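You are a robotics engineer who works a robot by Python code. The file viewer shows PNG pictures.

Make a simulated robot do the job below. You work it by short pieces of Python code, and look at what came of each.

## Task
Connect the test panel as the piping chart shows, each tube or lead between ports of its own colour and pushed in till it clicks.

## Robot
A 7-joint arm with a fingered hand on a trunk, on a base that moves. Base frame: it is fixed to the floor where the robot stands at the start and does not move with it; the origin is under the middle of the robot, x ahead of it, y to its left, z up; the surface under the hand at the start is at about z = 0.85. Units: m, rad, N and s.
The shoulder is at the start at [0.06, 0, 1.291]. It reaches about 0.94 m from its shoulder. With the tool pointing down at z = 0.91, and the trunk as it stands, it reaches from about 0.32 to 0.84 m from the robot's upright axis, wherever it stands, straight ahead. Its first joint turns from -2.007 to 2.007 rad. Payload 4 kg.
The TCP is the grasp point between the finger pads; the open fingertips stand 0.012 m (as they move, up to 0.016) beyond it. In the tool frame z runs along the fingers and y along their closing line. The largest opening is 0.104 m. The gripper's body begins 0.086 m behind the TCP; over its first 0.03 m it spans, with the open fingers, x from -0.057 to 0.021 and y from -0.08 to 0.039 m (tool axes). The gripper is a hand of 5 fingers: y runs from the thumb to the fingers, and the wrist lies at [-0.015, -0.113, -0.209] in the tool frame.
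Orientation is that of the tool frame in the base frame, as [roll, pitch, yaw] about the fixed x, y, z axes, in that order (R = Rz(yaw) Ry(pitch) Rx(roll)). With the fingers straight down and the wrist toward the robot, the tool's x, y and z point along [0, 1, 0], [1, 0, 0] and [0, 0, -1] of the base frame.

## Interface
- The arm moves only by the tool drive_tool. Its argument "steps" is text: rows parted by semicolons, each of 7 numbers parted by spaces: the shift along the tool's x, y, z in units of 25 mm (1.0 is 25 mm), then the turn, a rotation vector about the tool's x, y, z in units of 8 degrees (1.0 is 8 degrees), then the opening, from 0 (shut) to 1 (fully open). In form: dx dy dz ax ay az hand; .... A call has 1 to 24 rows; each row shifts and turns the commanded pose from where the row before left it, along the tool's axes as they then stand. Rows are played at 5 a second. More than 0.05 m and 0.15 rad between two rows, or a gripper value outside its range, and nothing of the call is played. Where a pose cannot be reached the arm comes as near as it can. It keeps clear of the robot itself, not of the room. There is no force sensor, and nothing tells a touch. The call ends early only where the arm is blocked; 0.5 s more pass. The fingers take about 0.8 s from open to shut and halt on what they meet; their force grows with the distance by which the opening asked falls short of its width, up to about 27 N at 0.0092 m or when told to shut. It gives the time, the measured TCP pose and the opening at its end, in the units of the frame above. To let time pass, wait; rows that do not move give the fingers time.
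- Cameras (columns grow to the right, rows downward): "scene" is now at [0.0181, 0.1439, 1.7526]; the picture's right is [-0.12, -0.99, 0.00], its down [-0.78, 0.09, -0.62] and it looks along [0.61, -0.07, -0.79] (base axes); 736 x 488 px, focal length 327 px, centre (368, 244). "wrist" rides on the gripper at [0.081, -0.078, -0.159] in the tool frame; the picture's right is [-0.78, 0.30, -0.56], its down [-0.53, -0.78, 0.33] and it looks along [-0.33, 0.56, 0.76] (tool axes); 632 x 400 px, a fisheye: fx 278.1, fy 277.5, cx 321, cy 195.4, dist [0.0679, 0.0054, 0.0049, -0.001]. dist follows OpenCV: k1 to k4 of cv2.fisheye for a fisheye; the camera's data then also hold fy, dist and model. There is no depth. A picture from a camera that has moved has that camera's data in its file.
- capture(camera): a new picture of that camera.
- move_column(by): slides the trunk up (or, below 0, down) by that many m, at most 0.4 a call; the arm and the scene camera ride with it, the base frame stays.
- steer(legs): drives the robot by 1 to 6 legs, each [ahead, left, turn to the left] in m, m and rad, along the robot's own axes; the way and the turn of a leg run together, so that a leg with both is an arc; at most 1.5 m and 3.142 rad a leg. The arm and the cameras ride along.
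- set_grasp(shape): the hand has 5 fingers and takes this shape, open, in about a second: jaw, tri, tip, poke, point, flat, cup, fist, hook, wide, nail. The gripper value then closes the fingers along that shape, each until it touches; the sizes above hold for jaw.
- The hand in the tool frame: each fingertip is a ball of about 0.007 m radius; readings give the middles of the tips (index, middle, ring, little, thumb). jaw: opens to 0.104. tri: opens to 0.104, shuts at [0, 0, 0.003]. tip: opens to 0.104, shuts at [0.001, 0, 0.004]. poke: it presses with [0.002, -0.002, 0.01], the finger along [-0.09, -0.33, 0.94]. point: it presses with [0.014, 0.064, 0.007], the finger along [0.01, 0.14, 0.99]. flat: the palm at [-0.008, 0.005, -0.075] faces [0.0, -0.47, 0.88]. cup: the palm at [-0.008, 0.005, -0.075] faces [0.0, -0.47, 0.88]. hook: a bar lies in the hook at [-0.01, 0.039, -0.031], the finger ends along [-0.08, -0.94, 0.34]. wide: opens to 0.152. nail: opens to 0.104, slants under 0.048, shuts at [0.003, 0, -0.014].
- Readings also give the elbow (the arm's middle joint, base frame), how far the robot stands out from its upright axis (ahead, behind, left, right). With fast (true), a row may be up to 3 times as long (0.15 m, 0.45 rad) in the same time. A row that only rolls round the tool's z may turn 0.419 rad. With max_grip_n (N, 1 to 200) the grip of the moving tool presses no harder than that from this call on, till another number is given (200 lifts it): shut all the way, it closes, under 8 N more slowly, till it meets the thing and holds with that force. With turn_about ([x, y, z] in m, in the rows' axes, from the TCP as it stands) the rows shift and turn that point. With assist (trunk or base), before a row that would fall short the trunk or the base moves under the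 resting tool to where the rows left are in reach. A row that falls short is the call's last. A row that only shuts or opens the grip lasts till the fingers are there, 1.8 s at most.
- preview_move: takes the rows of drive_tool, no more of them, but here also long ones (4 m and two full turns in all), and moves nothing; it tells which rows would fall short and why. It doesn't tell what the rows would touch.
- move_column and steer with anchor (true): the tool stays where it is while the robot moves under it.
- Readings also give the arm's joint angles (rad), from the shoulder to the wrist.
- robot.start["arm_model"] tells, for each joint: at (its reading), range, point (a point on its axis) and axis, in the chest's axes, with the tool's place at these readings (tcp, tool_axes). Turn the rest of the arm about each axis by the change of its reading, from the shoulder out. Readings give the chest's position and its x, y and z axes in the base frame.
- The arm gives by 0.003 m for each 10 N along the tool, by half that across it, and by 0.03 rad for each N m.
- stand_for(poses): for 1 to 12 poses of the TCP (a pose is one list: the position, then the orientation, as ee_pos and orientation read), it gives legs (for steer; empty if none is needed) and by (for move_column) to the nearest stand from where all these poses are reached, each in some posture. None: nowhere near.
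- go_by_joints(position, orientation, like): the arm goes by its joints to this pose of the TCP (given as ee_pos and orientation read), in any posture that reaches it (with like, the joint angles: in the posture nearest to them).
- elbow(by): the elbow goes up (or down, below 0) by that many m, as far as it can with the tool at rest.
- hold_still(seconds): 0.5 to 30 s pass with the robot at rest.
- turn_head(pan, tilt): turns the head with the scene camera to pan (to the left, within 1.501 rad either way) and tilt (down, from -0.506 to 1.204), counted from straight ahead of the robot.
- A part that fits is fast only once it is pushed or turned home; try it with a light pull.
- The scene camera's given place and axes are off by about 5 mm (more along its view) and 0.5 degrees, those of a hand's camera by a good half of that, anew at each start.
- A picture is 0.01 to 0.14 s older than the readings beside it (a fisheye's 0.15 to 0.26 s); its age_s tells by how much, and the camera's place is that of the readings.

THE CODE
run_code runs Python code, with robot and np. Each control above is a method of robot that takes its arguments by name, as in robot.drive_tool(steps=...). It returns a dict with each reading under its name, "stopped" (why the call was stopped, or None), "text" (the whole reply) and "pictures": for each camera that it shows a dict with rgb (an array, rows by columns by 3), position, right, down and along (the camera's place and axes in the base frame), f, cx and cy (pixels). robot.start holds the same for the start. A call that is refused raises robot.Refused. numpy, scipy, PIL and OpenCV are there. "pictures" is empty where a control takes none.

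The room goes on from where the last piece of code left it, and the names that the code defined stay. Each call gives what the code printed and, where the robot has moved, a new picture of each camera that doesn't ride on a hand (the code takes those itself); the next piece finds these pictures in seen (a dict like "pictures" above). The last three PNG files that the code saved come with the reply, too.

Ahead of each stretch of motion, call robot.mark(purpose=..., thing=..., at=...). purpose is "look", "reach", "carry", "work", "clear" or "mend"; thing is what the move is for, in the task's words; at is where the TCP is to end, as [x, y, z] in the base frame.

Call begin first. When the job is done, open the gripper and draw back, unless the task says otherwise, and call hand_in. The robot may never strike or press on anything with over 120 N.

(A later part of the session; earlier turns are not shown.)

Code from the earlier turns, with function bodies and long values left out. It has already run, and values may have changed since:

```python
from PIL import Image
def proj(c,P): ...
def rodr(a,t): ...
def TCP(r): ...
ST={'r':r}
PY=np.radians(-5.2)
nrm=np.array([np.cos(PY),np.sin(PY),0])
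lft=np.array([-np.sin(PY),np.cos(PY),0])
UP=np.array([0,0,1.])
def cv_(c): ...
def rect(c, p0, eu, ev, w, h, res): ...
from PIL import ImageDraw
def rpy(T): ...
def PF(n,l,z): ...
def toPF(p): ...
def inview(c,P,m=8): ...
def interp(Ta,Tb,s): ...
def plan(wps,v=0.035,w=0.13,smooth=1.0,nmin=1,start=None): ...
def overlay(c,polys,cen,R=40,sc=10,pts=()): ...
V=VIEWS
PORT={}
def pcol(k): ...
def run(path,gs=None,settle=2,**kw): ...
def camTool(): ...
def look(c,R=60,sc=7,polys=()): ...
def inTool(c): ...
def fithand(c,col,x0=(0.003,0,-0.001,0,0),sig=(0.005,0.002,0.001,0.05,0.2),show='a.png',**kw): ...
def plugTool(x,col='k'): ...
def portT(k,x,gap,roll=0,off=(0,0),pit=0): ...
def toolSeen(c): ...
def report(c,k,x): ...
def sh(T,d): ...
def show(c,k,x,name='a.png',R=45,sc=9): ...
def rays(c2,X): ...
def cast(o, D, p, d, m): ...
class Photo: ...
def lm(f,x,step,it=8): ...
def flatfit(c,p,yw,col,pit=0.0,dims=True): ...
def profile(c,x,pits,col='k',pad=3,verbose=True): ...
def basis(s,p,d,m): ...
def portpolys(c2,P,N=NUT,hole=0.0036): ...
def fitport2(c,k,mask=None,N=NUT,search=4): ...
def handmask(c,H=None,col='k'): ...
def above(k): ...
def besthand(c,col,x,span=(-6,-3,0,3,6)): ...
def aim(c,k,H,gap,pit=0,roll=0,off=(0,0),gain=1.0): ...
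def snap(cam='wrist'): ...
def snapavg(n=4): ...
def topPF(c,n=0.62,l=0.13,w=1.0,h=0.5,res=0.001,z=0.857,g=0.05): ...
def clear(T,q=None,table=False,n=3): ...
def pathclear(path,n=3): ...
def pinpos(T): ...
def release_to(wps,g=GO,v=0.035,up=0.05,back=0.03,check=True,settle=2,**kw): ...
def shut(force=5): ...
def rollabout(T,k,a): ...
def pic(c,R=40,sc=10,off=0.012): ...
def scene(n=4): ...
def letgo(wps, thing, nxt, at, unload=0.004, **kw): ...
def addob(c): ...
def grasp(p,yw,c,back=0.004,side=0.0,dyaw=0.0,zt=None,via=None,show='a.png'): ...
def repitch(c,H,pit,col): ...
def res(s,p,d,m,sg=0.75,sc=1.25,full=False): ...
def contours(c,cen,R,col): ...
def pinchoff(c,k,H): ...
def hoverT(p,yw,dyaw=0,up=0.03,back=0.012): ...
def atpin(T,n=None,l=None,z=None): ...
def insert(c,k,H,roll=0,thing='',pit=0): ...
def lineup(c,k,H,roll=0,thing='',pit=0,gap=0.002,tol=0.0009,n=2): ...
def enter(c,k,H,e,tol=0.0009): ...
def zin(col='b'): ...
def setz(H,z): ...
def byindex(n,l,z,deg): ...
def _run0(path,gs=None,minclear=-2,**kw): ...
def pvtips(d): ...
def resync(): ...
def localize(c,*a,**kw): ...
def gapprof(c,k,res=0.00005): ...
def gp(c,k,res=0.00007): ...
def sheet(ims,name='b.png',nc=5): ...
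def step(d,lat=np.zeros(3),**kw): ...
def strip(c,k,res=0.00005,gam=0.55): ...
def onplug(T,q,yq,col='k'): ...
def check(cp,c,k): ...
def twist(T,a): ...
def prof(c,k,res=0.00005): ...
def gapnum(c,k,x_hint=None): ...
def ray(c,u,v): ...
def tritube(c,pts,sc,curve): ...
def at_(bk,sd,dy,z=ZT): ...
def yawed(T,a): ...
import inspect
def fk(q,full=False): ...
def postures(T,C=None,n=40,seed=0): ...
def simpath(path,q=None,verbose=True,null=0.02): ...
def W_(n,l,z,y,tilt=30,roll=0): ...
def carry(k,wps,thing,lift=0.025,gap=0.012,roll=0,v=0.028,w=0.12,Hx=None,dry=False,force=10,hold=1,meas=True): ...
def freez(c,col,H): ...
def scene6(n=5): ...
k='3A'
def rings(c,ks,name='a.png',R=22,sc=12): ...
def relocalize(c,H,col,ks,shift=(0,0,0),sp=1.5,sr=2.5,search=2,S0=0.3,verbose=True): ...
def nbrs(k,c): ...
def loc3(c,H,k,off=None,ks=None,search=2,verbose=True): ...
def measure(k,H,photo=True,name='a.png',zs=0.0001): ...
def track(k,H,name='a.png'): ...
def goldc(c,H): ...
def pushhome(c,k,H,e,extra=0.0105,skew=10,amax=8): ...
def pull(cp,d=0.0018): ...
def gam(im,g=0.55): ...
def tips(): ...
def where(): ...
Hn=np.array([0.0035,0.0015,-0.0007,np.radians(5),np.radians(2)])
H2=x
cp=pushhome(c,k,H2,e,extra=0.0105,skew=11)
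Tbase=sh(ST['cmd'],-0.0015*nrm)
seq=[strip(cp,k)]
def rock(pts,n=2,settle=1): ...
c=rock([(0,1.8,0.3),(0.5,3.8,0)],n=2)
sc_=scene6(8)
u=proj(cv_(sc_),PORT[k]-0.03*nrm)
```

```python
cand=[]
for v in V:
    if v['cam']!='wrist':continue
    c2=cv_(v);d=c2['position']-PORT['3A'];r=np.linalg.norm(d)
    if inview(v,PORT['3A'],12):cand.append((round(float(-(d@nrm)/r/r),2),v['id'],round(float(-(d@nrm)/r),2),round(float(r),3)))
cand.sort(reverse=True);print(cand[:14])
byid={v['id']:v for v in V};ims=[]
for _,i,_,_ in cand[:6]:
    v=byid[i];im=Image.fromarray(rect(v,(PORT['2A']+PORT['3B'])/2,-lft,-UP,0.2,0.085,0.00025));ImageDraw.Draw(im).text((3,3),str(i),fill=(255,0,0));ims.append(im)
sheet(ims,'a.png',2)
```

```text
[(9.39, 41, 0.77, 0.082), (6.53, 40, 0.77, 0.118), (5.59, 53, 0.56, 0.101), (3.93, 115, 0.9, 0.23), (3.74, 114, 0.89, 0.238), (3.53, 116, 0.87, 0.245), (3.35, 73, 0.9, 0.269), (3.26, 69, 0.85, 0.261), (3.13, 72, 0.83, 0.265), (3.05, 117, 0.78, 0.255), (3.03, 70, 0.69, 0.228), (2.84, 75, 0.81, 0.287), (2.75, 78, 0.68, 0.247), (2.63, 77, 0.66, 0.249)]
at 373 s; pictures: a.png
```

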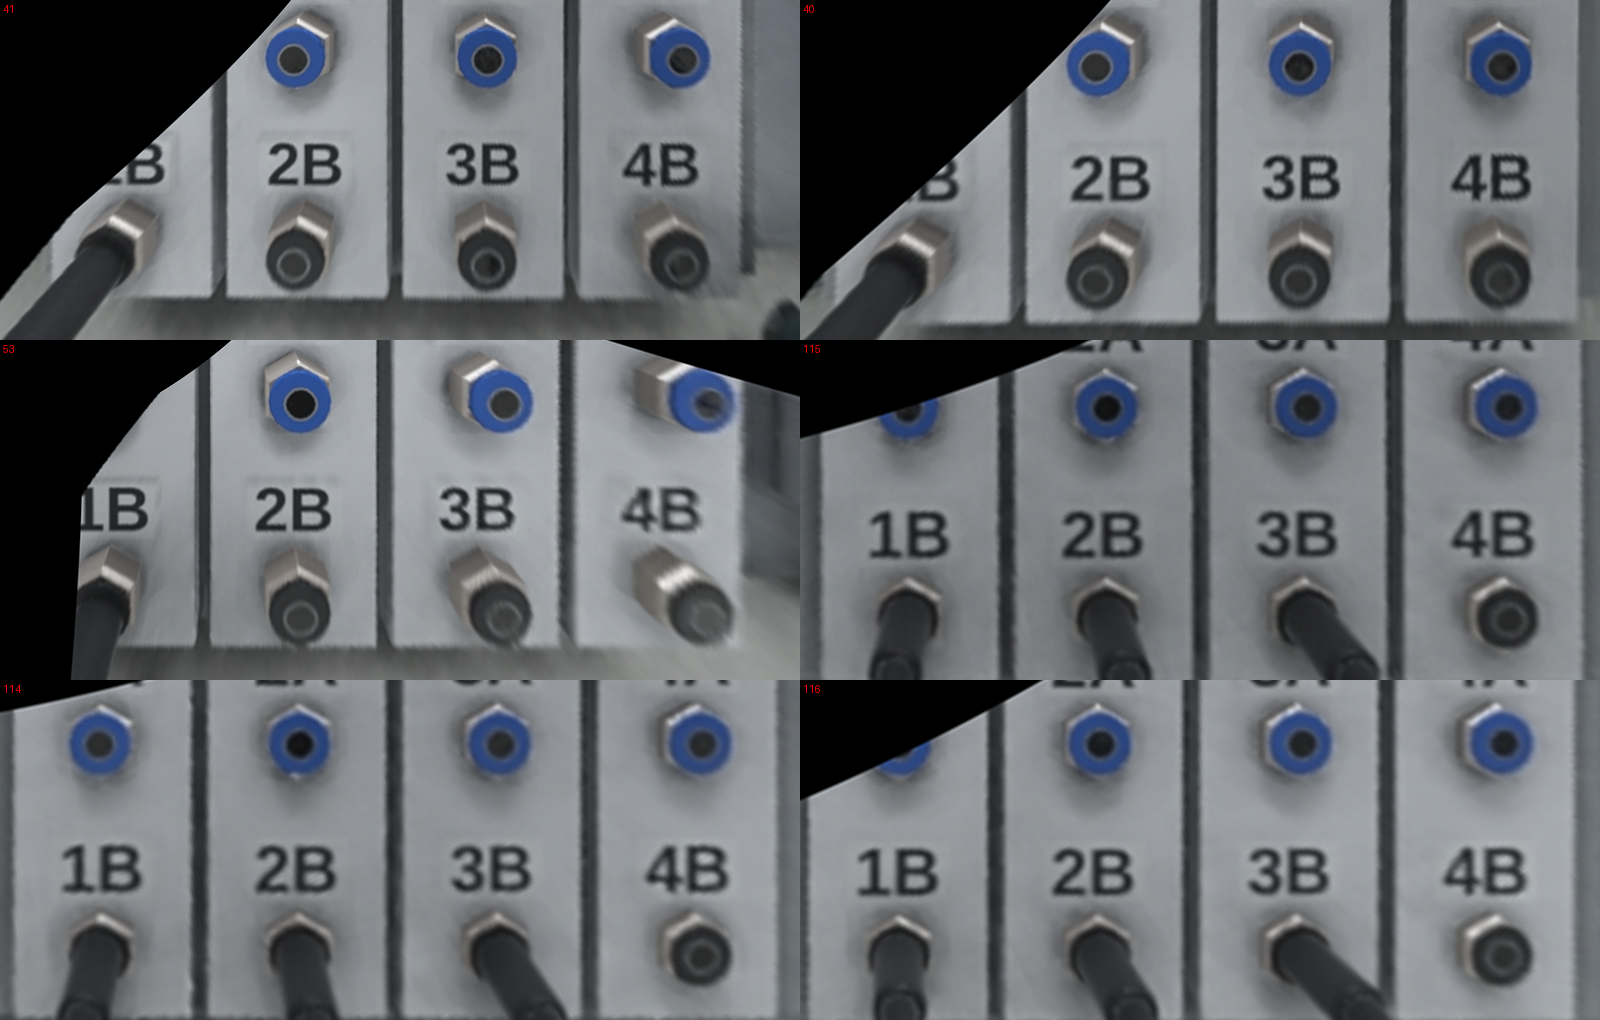

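```python
for v in V:
    if v['cam']!='wrist' or 'cmd' not in v:continue
    Tr=TCP(v['r']);lag=(v['cmd'][:3,3]-Tr[:3,3])@nrm
    if lag>0.0052 and toPF(pinpos(Tr))[0]>0.785:
        kk=min(PORT,key=lambda j:np.linalg.norm(PORT[j]-pinpos(Tr)));R=rodr(UP,-PY)@v['cmd'][:3,:3]
        tp=np.array(v['r']['fingertips'])[[0,4]]@Tr[:3,:3].T+Tr[:3,3]
        y=-R[:,1];yaw=np.degrees(np.arctan2(-y[0],y[1]));roll=np.degrees(np.arcsin(y[2]));tilt=np.degrees(np.arcsin(R[2,0]/np.cos(np.radians(roll))))
        print(v['id'],kk,'read',np.round(toPF(pinpos(Tr)-PORT[kk])*1e3,1),'cmd',np.round(toPF(pinpos(v['cmd'])-PORT[kk])*1e3,1),'ypr %.0f %.0f %.0f'%(yaw,tilt,roll),'i',np.round(toPF(tp[0]-PORT[kk])*1e3,1),'t',np.round(toPF(tp[1]-PORT[kk])*1e3,1))
```

```text
36 GRIPb read [-11.   -1.7   4.1] cmd [-4.7 -1.5  3.6] ypr -5 25 24 i [-10.8  -9.7  -0.4] t [-13.3   8.6   8.8]
45 GRIPa read [-18.6  -0.8   3.5] cmd [-11.   -0.8   5.1] ypr -10 26 -1 i [-17.4  -9.    3.7] t [-19.3  11.1   3.4]
58 3B read [-10.1   0.    3.8] cmd [-4.8 -2.5  3.3] ypr -3 26 -14 i [-8.7 -8.2  6.1] t [-12.   12.2   0.9]
66 PUSHb read [-12.1  -1.3   4.5] cmd [-6.  -0.6  3.9] ypr -6 26 -0 i [-10.8 -10.6   5. ] t [-13.4  10.5   4. ]
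84 2B read [-9.1  0.3  3.2] cmd [-2.3 -1.2  4. ] ypr -6 27 2 i [-7.9 -9.5  2.8] t [-9.2 10.6  3.8]
93 PRESa read [-13.1  -2.5   2.9] cmd [-4.6 -3.1  3.1] ypr 3 25 8 i [-11.2 -12.    1.1] t [-15.6   8.1   5.3]
98 PRESa read [-17.8  -2.7   2.4] cmd [-12.2  -3.1   3.1] ypr 3 25 8 i [-15.5 -10.3  -0.3] t [-18.5   8.9   5. ]
99 PRESa read [-15.8  -1.7   2.3] cmd [-10.2  -3.1   3.1] ypr 3 25 8 i [-13.5 -10.3  -0.6] t [-17.7   9.6   4. ]
100 PRESa read [-14.4  -2.3   2.4] cmd [-8.2 -3.1  3.1] ypr 3 25 8 i [-12.2 -11.   -0.5] t [-17.3   8.2   5.3]
105 PRESa read [-18.6   0.2   1.3] cmd [-12.7  -2.4   1. ] ypr -5 24 8 i [-18.1  -8.    0.8] t [-17.9  13.1   3.7]
106 PRESa read [-17.3  -1.3   1.2] cmd [-10.7  -2.4   1. ] ypr -5 24 8 i [-16.9  -9.4   0.7] t [-16.9  10.6   4.7]
107 PRESa read [-14.   -0.9   1. ] cmd [-7.7 -2.4  1. ] ypr -5 24 8 i [-12.9 -10.3  -0.2] t [-15.1  10.9   4.4]
108 PRESa read [-13.5  -0.8   1. ] cmd [-5.7 -2.4  1. ] ypr -5 24 8 i [-12.4 -10.3  -0.2] t [-14.6  11.    4.4]
121 PRESb read [-12.1   0.7   2.1] cmd [-4.4 -2.8  2.5] ypr -7 23 -12 i [-12.1  -8.6   3.2] t [-15.2  11.4   0.4]
125 PRESb read [-14.9  -0.9   1.7] cmd [-9.7 -2.8  2.5] ypr -7 31 -12 i [-13.7 -10.6   4.5] t [-16.8   9.8  -0.5]
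126 PRESb read [-13.    0.    2.9] cmd [-5.7 -2.8  2.5] ypr -7 31 -12 i [-11.8  -9.6   5.7] t [-17.2  11.2   0.4]
127 PRESb read [-12.2  -0.2   2.2] cmd [-5.7 -0.8  2.5] ypr -7 31 -12 i [-11.   -9.8   5. ] t [-16.4  11.   -0.4]
128 PRESb read [-11.8   0.2   2.1] cmd [-3.7  0.2  2.5] ypr -7 31 -12 i [-10.6  -9.5   4.9] t [-15.9  11.4  -0.5]
133 PRESb read [-9.9  0.8  1.9] cmd [-3.2  0.6  2.5] ypr -7 31 -12 i [ -8.5 -10.    3.6] t [-16.4  10.6  -0.7]
137 PRESb read [-13.9  -0.8  -0.6] cmd [-6.2 -1.3  0.9] ypr -12 35 -10 i [-14.5  -9.4   1.8] t [-14.5   9.7  -2.7]
142 PRESb read [-13.3  -2.8   1.9] cmd [-5.7 -1.2  0.9] ypr -12 35 -10 i [-13.3 -11.9   4.7] t [-15.8   8.9  -0.1]
155 1A read [-16.5  -0.9   2.1] cmd [-5.3 -3.3  3.2] ypr -9 23 3 i [-16.8 -10.4   0.5] t [-18.7  10.2   2.8]
168 2A read [-11.7  -1.8   4. ] cmd [-1.4 -4.5  2.1] ypr -4 23 8 i [-10.6 -10.8   1.8] t [-14.6   8.8   6.5]
188 4B read [-10.6  -1.    1.3] cmd [-1.8 -1.6  0.4] ypr -10 24 30 i [-10.   -9.   -2.6] t [-13.2   9.1   7.6]
206 3A read [-11.6  -0.1   0.5] cmd [ 0.8 -2.7  0.1] ypr -3 21 11 i [ -9.8 -10.2  -1.1] t [-19.    9.3   2.4]
219 3A read [-13.4  -1.3   0.1] cmd [-4.7 -1.9 -0.1] ypr -13 27 11 i [-14.9 -10.5  -0.8] t [-20.7   8.6   1.7]
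220 3A read [-13.8  -0.9   1.2] cmd [-6.2 -1.1  2.7] ypr -13 27 11 i [-13.6 -10.6  -0.7] t [-20.3   9.7   2. ]
221 3A read [-13.7  -0.8   0.8] cmd [-5.7  1.9 -0.1] ypr -13 27 11 i [-14.  -10.7  -0.3] t [-20.2   9.8   1.5]
at 373 s; pictures: none, as the robot has not moved
```

```python
Tbase=sh(ST['cmd'],-(pinpos(ST['cmd'])-PORT[k]))
def unturn(T,yaw,tilt):return twist(yawed(T,np.radians(yaw)),np.radians(tilt))
Tt=unturn(Tbase,0,2);R=rodr(UP,-PY)@Tt[:3,:3];print(np.degrees(np.arcsin(R[2,0])))
c=rock([(-12.5,-0.8,1.5),(-15.0,-1.5,4.2)],n=2,settle=2)
```

```text
28.477982922102292
t 373.8 tcp [0.8052 0.0547 0.9599] err mm [-1.8  0.5 -1.2] deg [0.02 0.05 0.  ] open 0.0022 q [ 0.63  1.24  1.01  1.35  1.42 -1.31 -0.32] stopped None
('read', [-16.8, -1.1, 3.0], 'cmd', [-15.0, -1.5, 4.2], 'tips', [[3.0, -9.7, 0.7], [-6.8, 9.8, -2.0]])
at 374 s; pictures: scene, b.png
```

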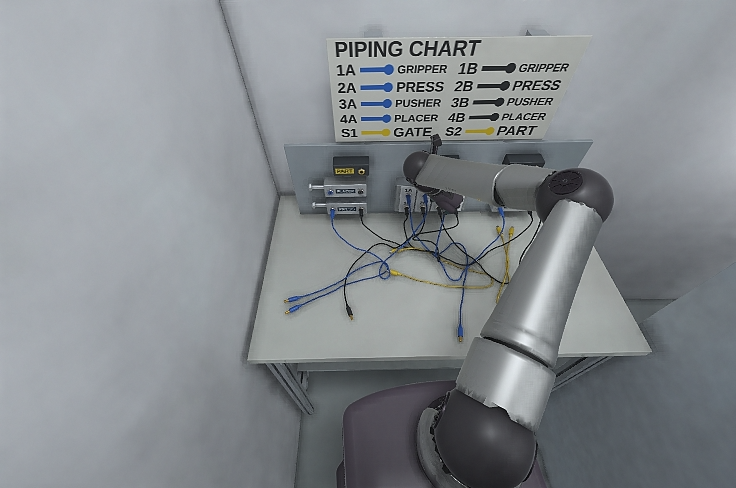

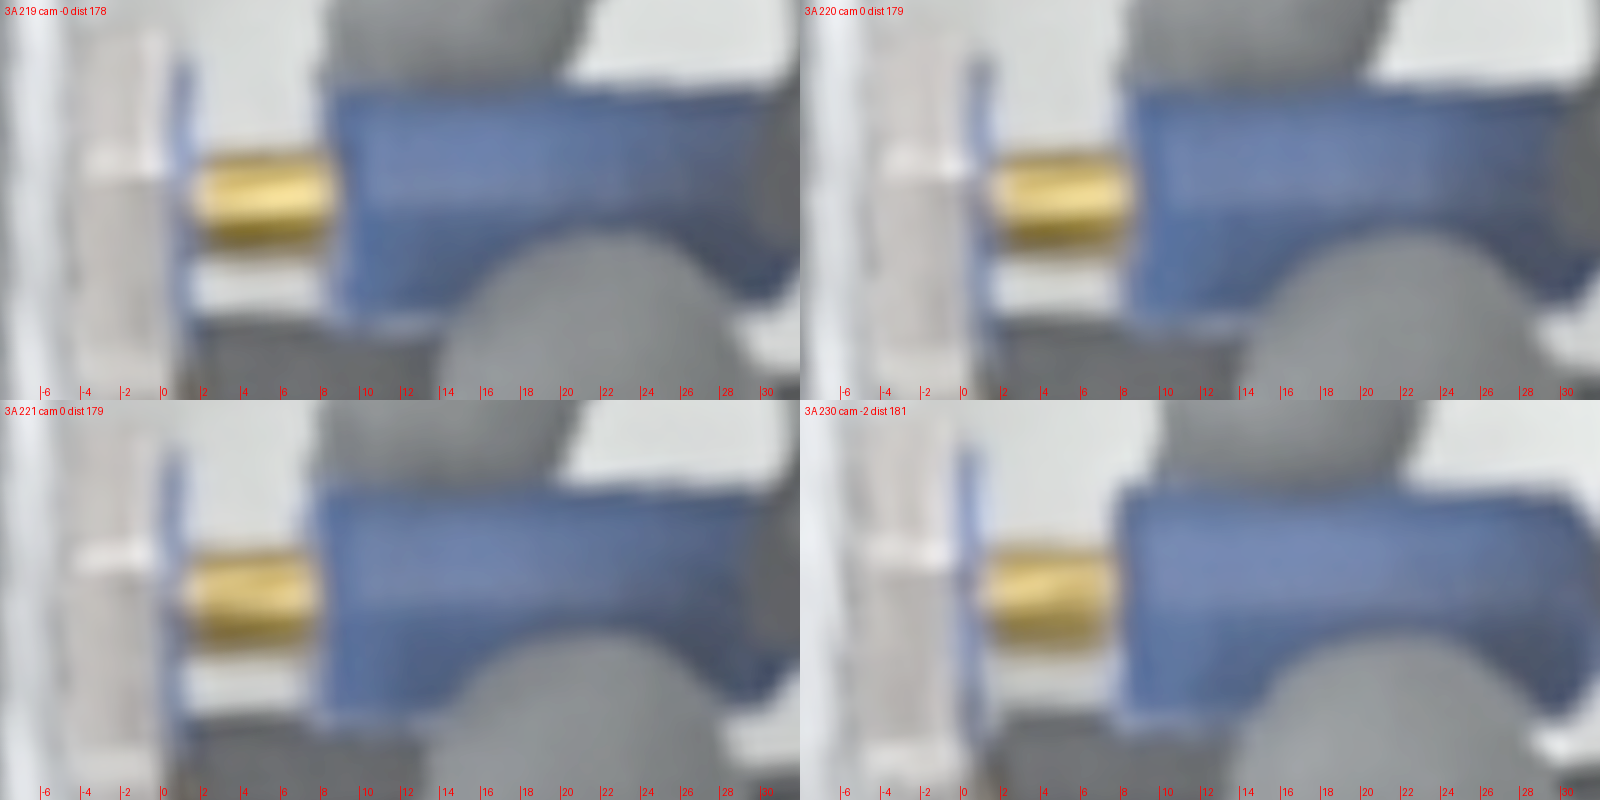

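```python
Tbase=unturn(Tbase,3.5,-1.5)
def at(n,l,z):return sh(Tbase,PF(n*1e-3,l*1e-3,z*1e-3))
run(plan([at(-17,-1.6,0),at(-22.0,-1.8,-0.6)],v=0.003,w=0.03,smooth=0.3),max_grip_n=1.5,settle=1);print(where())
c=snapavg(4);localize(c,H2,pcol(k),only=[k],verbose=False);seq.append(strip(c,k))
run([at(-22.0,-1.8,-0.6),at(-22.0,-1.9,1.6),at(-21.5,-2.0,3.9)],max_grip_n=200,settle=2);print(where())
c=snapavg(4);localize(c,H2,pcol(k),only=[k],verbose=False);seq.append(strip(c,k));sheet(seq[-4:],'b.png',2)
```

```text
t 375.8 tcp [0.7992 0.056  0.9585] err mm [-0.4  1.1  2.3] deg [-0.19 -0.16  0.05] open 0.0066 q [ 0.66  1.24  1.03  1.39  1.4  -1.3  -0.38] stopped None
('read', [-22.5, -0.7, 1.7], 'cmd', [-22.0, -1.8, -0.6], 'tips', [[0.9, -9.4, -0.1], [-0.1, 12.5, 1.6]])
t 376.9 tcp [0.7964 0.056  0.9603] err mm [-3.7  1.3 -0.4] deg [-0.16  0.08  0.03] open 0.0029 q [ 0.67  1.23  1.04  1.39  1.41 -1.3  -0.38] stopped None
('read', [-25.3, -0.9, 3.5], 'cmd', [-21.5, -2.0, 3.9], 'tips', [[2.6, -9.2, 0.0], [-2.0, 10.6, -0.6]])
at 377 s; pictures: scene, b.png
```

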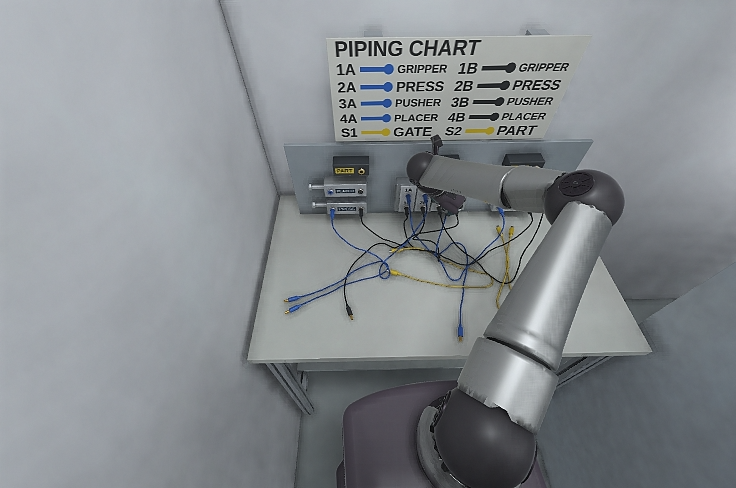

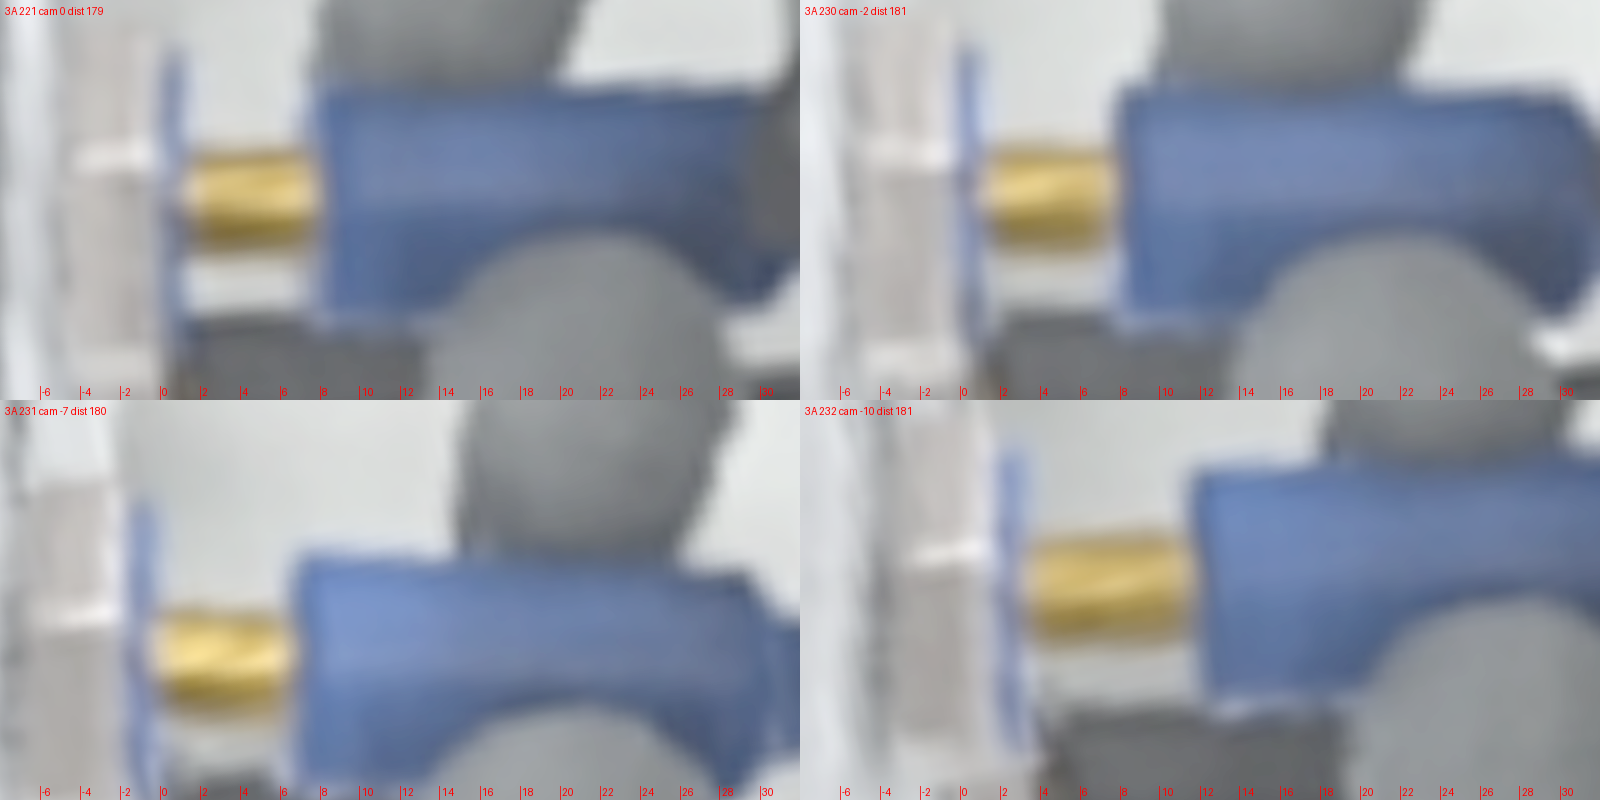

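```python
ST['seenoff']=np.array([-0.002,0.0013,-0.0002]);loc3(c,Hn,k)
for z,pt in ((-0.0015,0),(-0.0025,2),(-0.0035,4)):
    x=fithand(c,'b',x0=(0.003,0.000,z,0.2,np.radians(pt)),sig=(0.005,0.003,0.0001,0.2,0.003),gates=(6,3,2,1.2),show=None);e=report(c,k,x);print(np.round(pinchoff(c,k,x)*1e3,1))
    if pt==2:H2=x;e2=e;show(c,k,x)
x=besthand(c,'b',H2)
```

```text
loc [-0.2 -0.1  0.7 -0.3 -0.8 -0.5] {'3A': ([0.0, 0.1], 0.45), '4A': ([-0.2, -0.2], 0.45), 'S1': ([0.1, -0.2], 0.75), 'S2': ([-0.0, 0.1], 0.7)}
in hand mm [ 2.6  0.6 -1.5] yaw,pitch [9.8 0. ] sd [0.1 0.1 0.1] [0.5 0.2] tip [26.2  4.6 -1.5] [(53, 139)] tips [[2.6, -9.2, 0.0], [-2.0, 10.6, -0.6]]
tip rel. port (n,l,z) mm [ 3.1 -0.2  0.3] dir yaw,pitch [ 1.1 -2.5] seen-cmd [-2.4  0.8 -1. ] [-0.15  0.03  0.06]
[-23.9  -0.8   1.4]
in hand mm [ 2.9  0.1 -2.5] yaw,pitch [10.7  2. ] sd [0.1 0.1 0.1] [0.5 0.2] tip [26.3  4.5 -1.7] [(52, 144)] tips [[2.6, -9.2, 0.0], [-2.0, 10.6, -0.6]]
tip rel. port (n,l,z) mm [ 3.2 -0.3  0.1] dir yaw,pitch [ 1.7 -0.4] seen-cmd [-2.4  0.8 -1. ] [-0.15  0.03  0.06]
[-24.   -1.1   0.2]
in hand mm [ 2.8 -0.4 -3.5] yaw,pitch [11.8  4. ] sd [0.1 0.1 0.1] [0.5 0.2] tip [26.1  4.5 -1.8] [(49, 143)] tips [[2.6, -9.2, 0.0], [-2.0, 10.6, -0.6]]
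tip rel. port (n,l,z) mm [ 3.  -0.3 -0.1] dir yaw,pitch [2.3 1.8] seen-cmd [-2.4  0.8 -1. ] [-0.15  0.03  0.06]
[-24.1  -1.4  -0.9]
photo {-10: 1.0, -7: 2.0, -4: 0.0, -1: 4.0, 2: 5.0} -> mm [ 2.9 -0.4 -2.5] yaw,pitch [ 9.5 -4.5]
at 377 s; pictures: a.png
```

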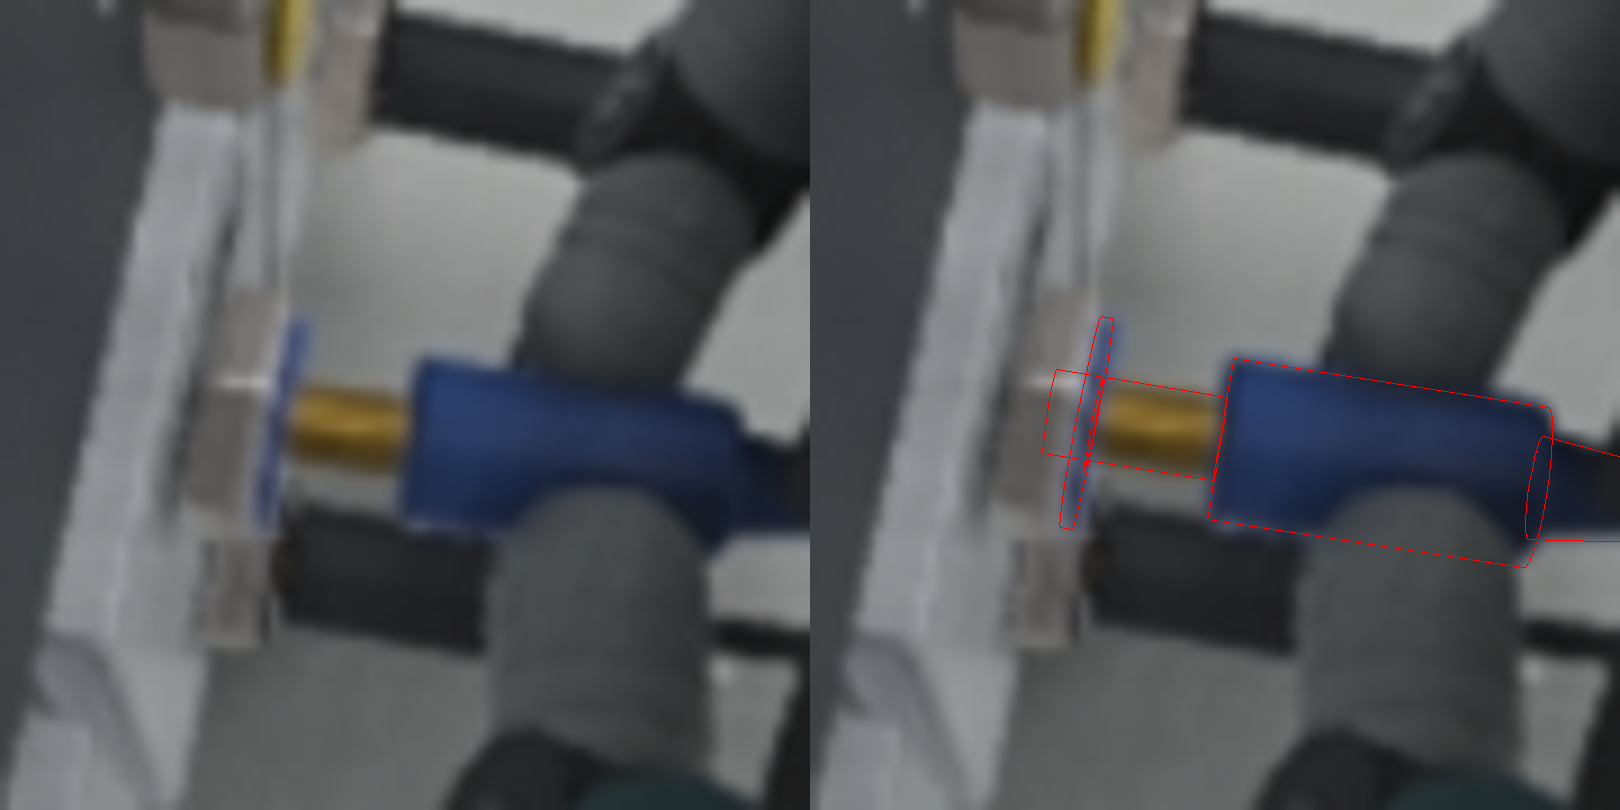

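```python
robot.mark(purpose='work',thing='blue plug into 3A',at=at(-12,-1,3.7)[:3,3].tolist())
run(plan([at(-20.5,-0.9,3.7),at(-12.5,-0.9,3.7)],v=0.0028,smooth=0.3),minclear=-9);print(where())
c=snapavg(4);ST['seenoff']=np.array([-0.004,0.0013,-0.0002]);loc3(c,Hn,k,verbose=False);seq.append(strip(c,k));sheet(seq[-2:],'b.png',2)
```

```text
t 378.5 tcp [0.8045 0.0546 0.9611] err mm [-4.7 -0.4  0.6] deg [-0.35  0.02 -0.33] open 0.0023 q [ 0.65  1.24  1.03  1.35  1.41 -1.3  -0.4 ] stopped None
('read', [-17.1, -1.6, 4.3], 'cmd', [-12.5, -0.9, 3.7], 'tips', [[2.6, -9.2, 0.0], [-6.7, 8.7, -1.1]])
at 379 s; pictures: scene, b.png
```

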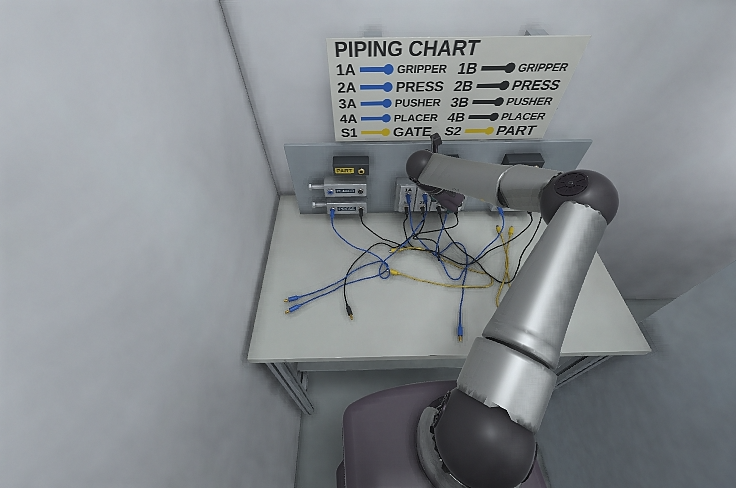

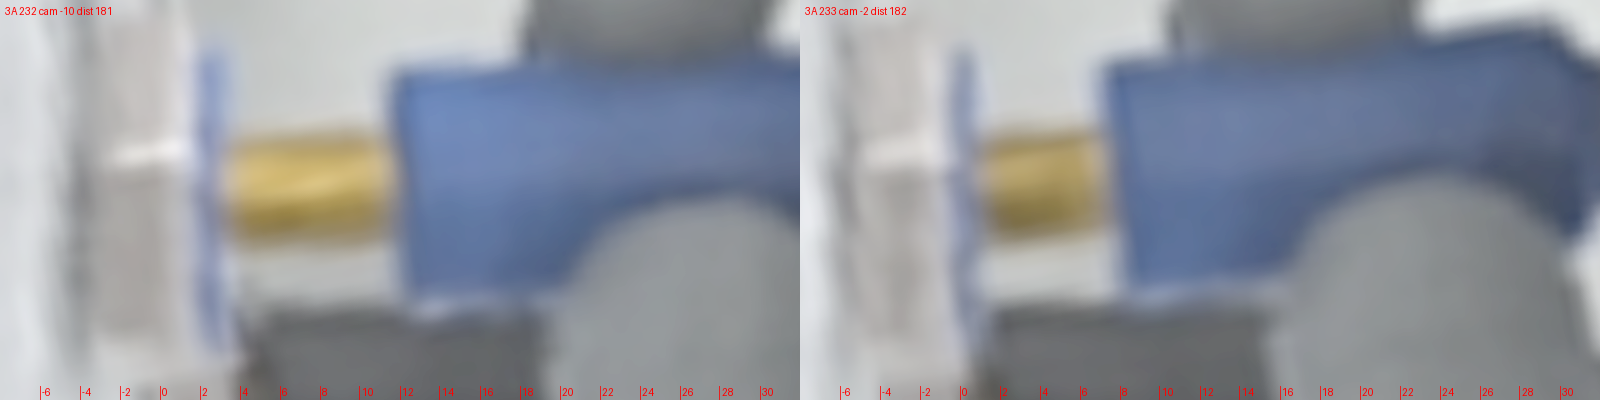

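```python
def stripx(v,kk):
    im=strip(v,kk,res=0.0001);Tr=TCP(v['r']);d=ImageDraw.Draw(im)
    d.text((5,18),'r %s c %s'%(np.round(toPF(pinpos(Tr)-PORT[kk])*1e3,1),np.round(toPF(pinpos(v['cmd'])-PORT[kk])*1e3,1)),fill=(255,0,0));d.text((5,30),'op %.1f'%(v['r']['opening']*1e3),fill=(255,0,0));return im
sheet([stripx(byid[i],'PRESa') for i in range(92,112) if byid[i]['cam']=='wrist'],'a.png',4)
sheet([stripx(byid[i],'PRESb') for i in range(120,144) if byid[i]['cam']=='wrist'],'b.png',4)
```

```text
at 379 s; pictures: a.png, b.png
```

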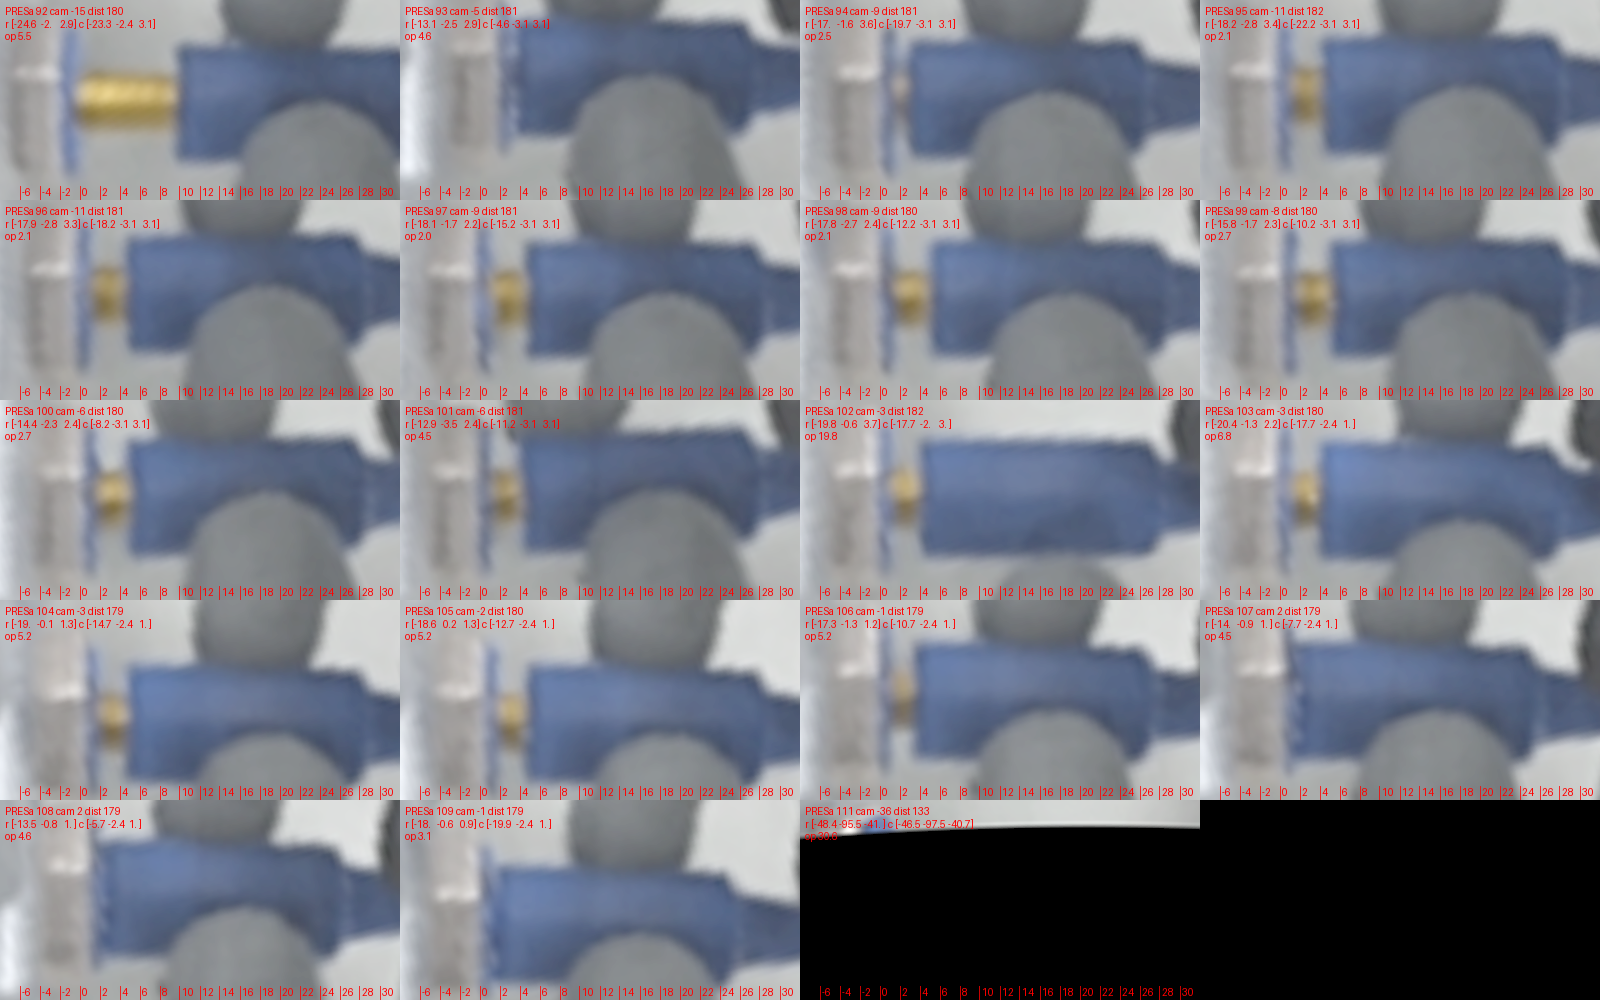

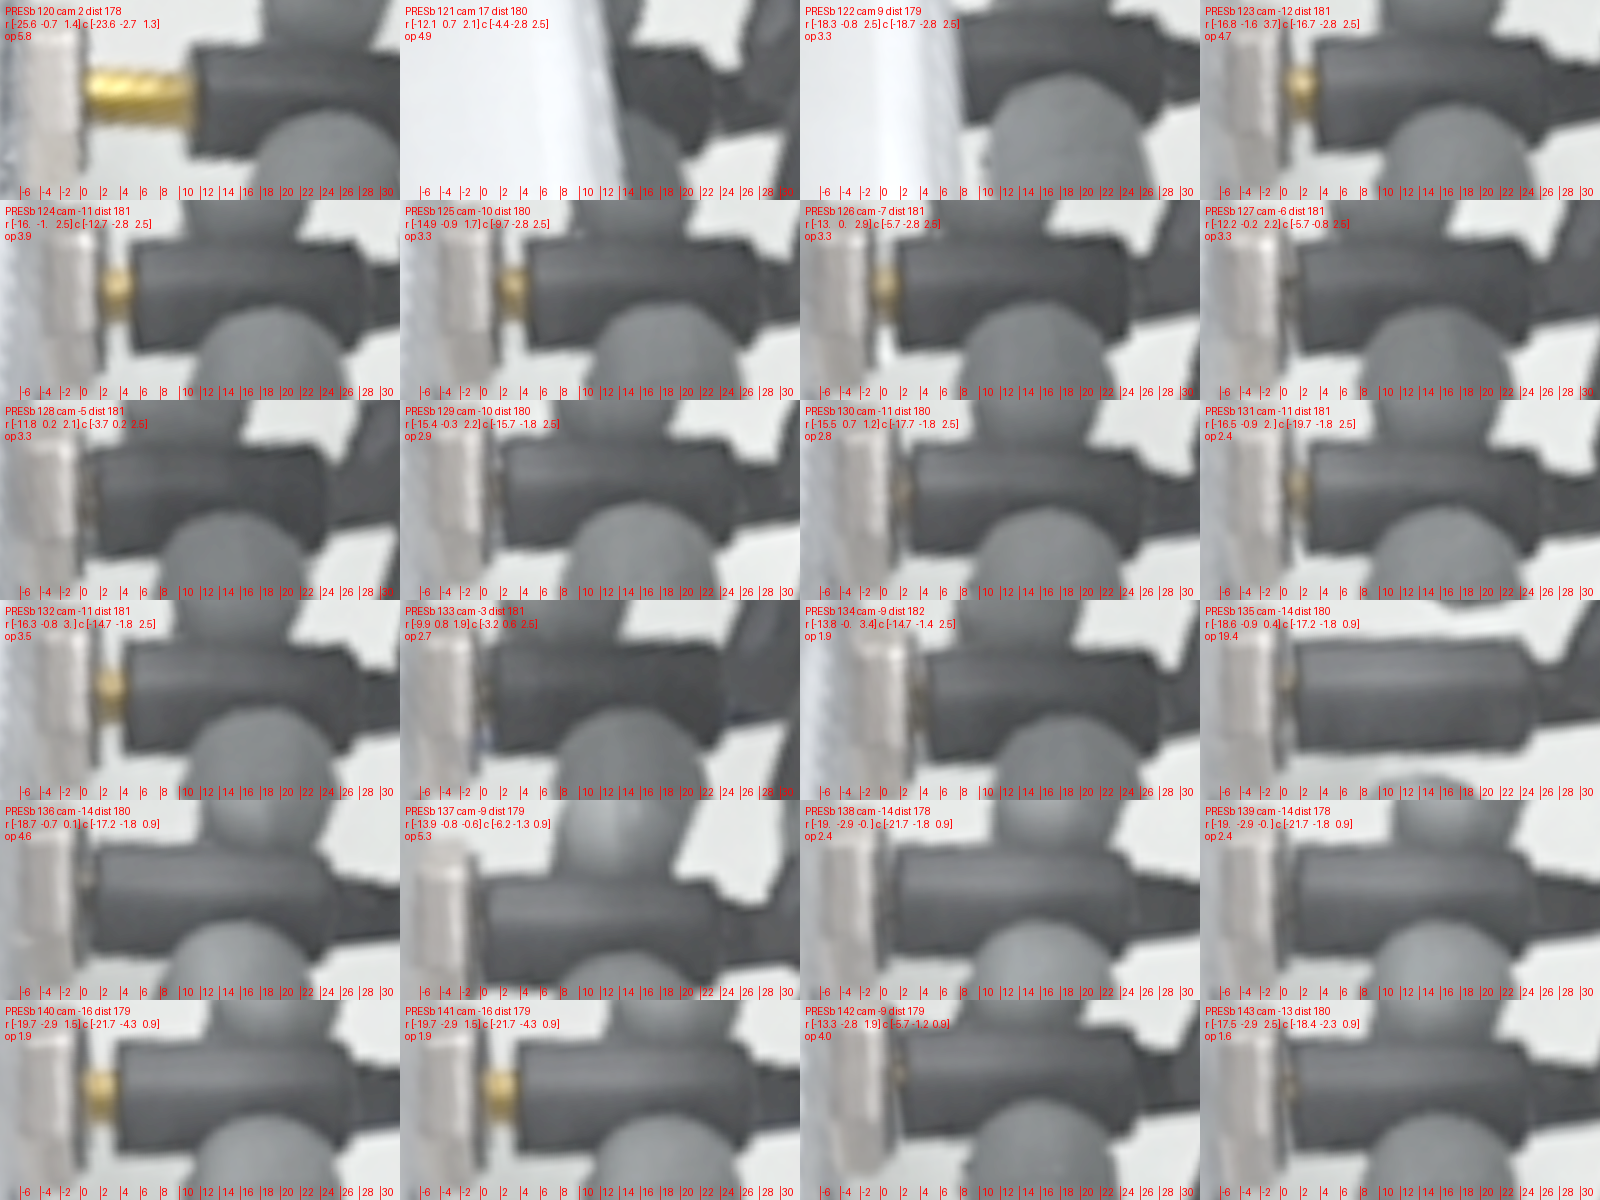

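```python
robot.mark(purpose='mend',thing='blue plug into 3A',at=at(-22,-1,2)[:3,3].tolist())
Tbase=unturn(Tbase,1.5,-1.0)
run([at(-15,-0.9,1.5)]+plan([at(-17,-0.9,-1.8),at(-22.5,-0.9,-3.0)],v=0.003,w=0.03,smooth=0.3,start=at(-15,-0.9,1.5)),max_grip_n=1.5,settle=1);print(where())
c=snapavg(4);ST['seenoff']=np.array([-0.0008,0.001,0.001]);loc3(c,Hn,k,verbose=False);seq.append(strip(c,k));print(ST['seenoff'])
run([ST['cmd']],max_grip_n=200,settle=1);print(where())
c=snapavg(4);loc3(c,Hn,k,verbose=False);seq.append(strip(c,k));print(ST['seenoff']);sheet(seq[-4:],'b.png',2)
```

```text
t 380.4 tcp [0.7988 0.0563 0.9561] err mm [-0.1  0.3  2.4] deg [-0.17 -0.05 -0.13] open 0.0065 q [ 0.67  1.24  1.03  1.38  1.41 -1.28 -0.42] stopped None
('read', [-22.7, -0.6, -0.6], 'cmd', [-22.5, -0.9, -3.0], 'tips', [[1.9, -10.7, -0.1], [-1.0, 12.3, 1.0]])
[-0.0006  0.0002  0.0024]
t 381.4 tcp [0.7978 0.0566 0.957 ] err mm [-1.1  0.6  3.3] deg [-0.07 -0.08 -0.09] open 0.005 q [ 0.66  1.24  1.03  1.38  1.41 -1.28 -0.42] stopped None
('read', [-23.7, -0.4, 0.3], 'cmd', [-22.5, -0.9, -3.0], 'tips', [[1.9, -10.5, 1.5], [-1.8, 12.4, 1.1]])
[-0.0002  0.001   0.0027]
at 381 s; pictures: scene, b.png
```

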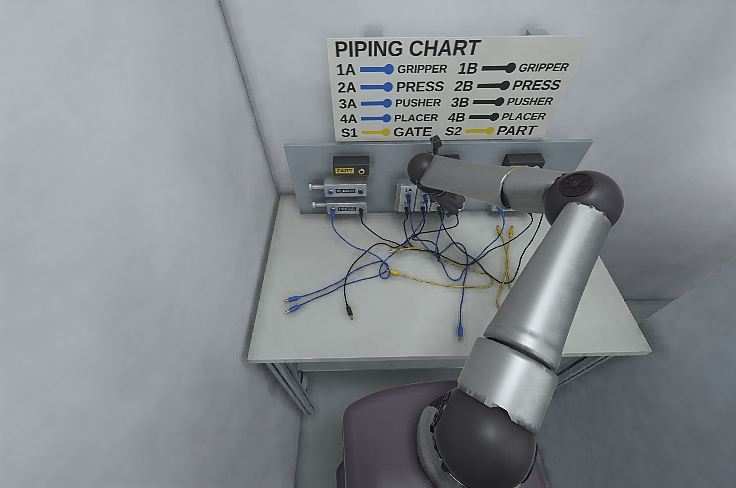

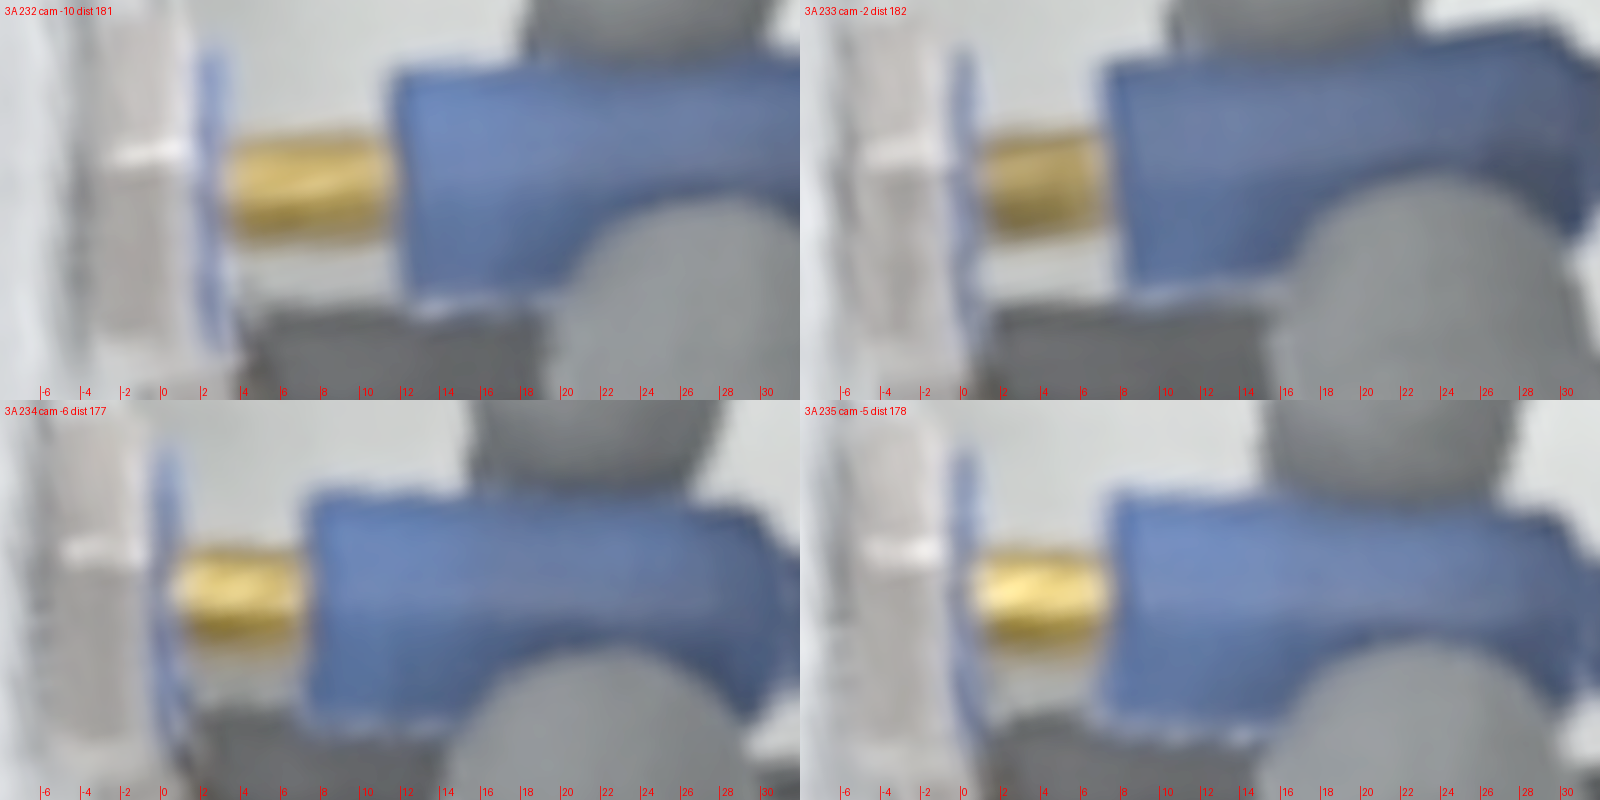

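```python
run([at(-22.5,-0.8,0),at(-22.7,-0.7,2.2)],settle=2);print(where())
c=snapavg(4);ST['seenoff']=np.array([-0.001,0.0008,-0.0003]);loc3(c,Hn,k,verbose=False);seq.append(strip(c,k));print(ST['seenoff']);sheet(seq[-4:],'b.png',2)
```

```text
t 382.5 tcp [0.7986 0.0566 0.9592] err mm [-0.2  0.4  0.3] deg [-0.07  0.28 -0.25] open 0.0028 q [ 0.67  1.23  1.04  1.38  1.42 -1.29 -0.42] stopped None
('read', [-22.8, -0.3, 2.5], 'cmd', [-22.7, -0.7, 2.2], 'tips', [[2.8, -9.8, 0.7], [-3.2, 10.0, -0.4]])
[-0.0012  0.0008  0.0002]
at 383 s; pictures: scene, b.png
```

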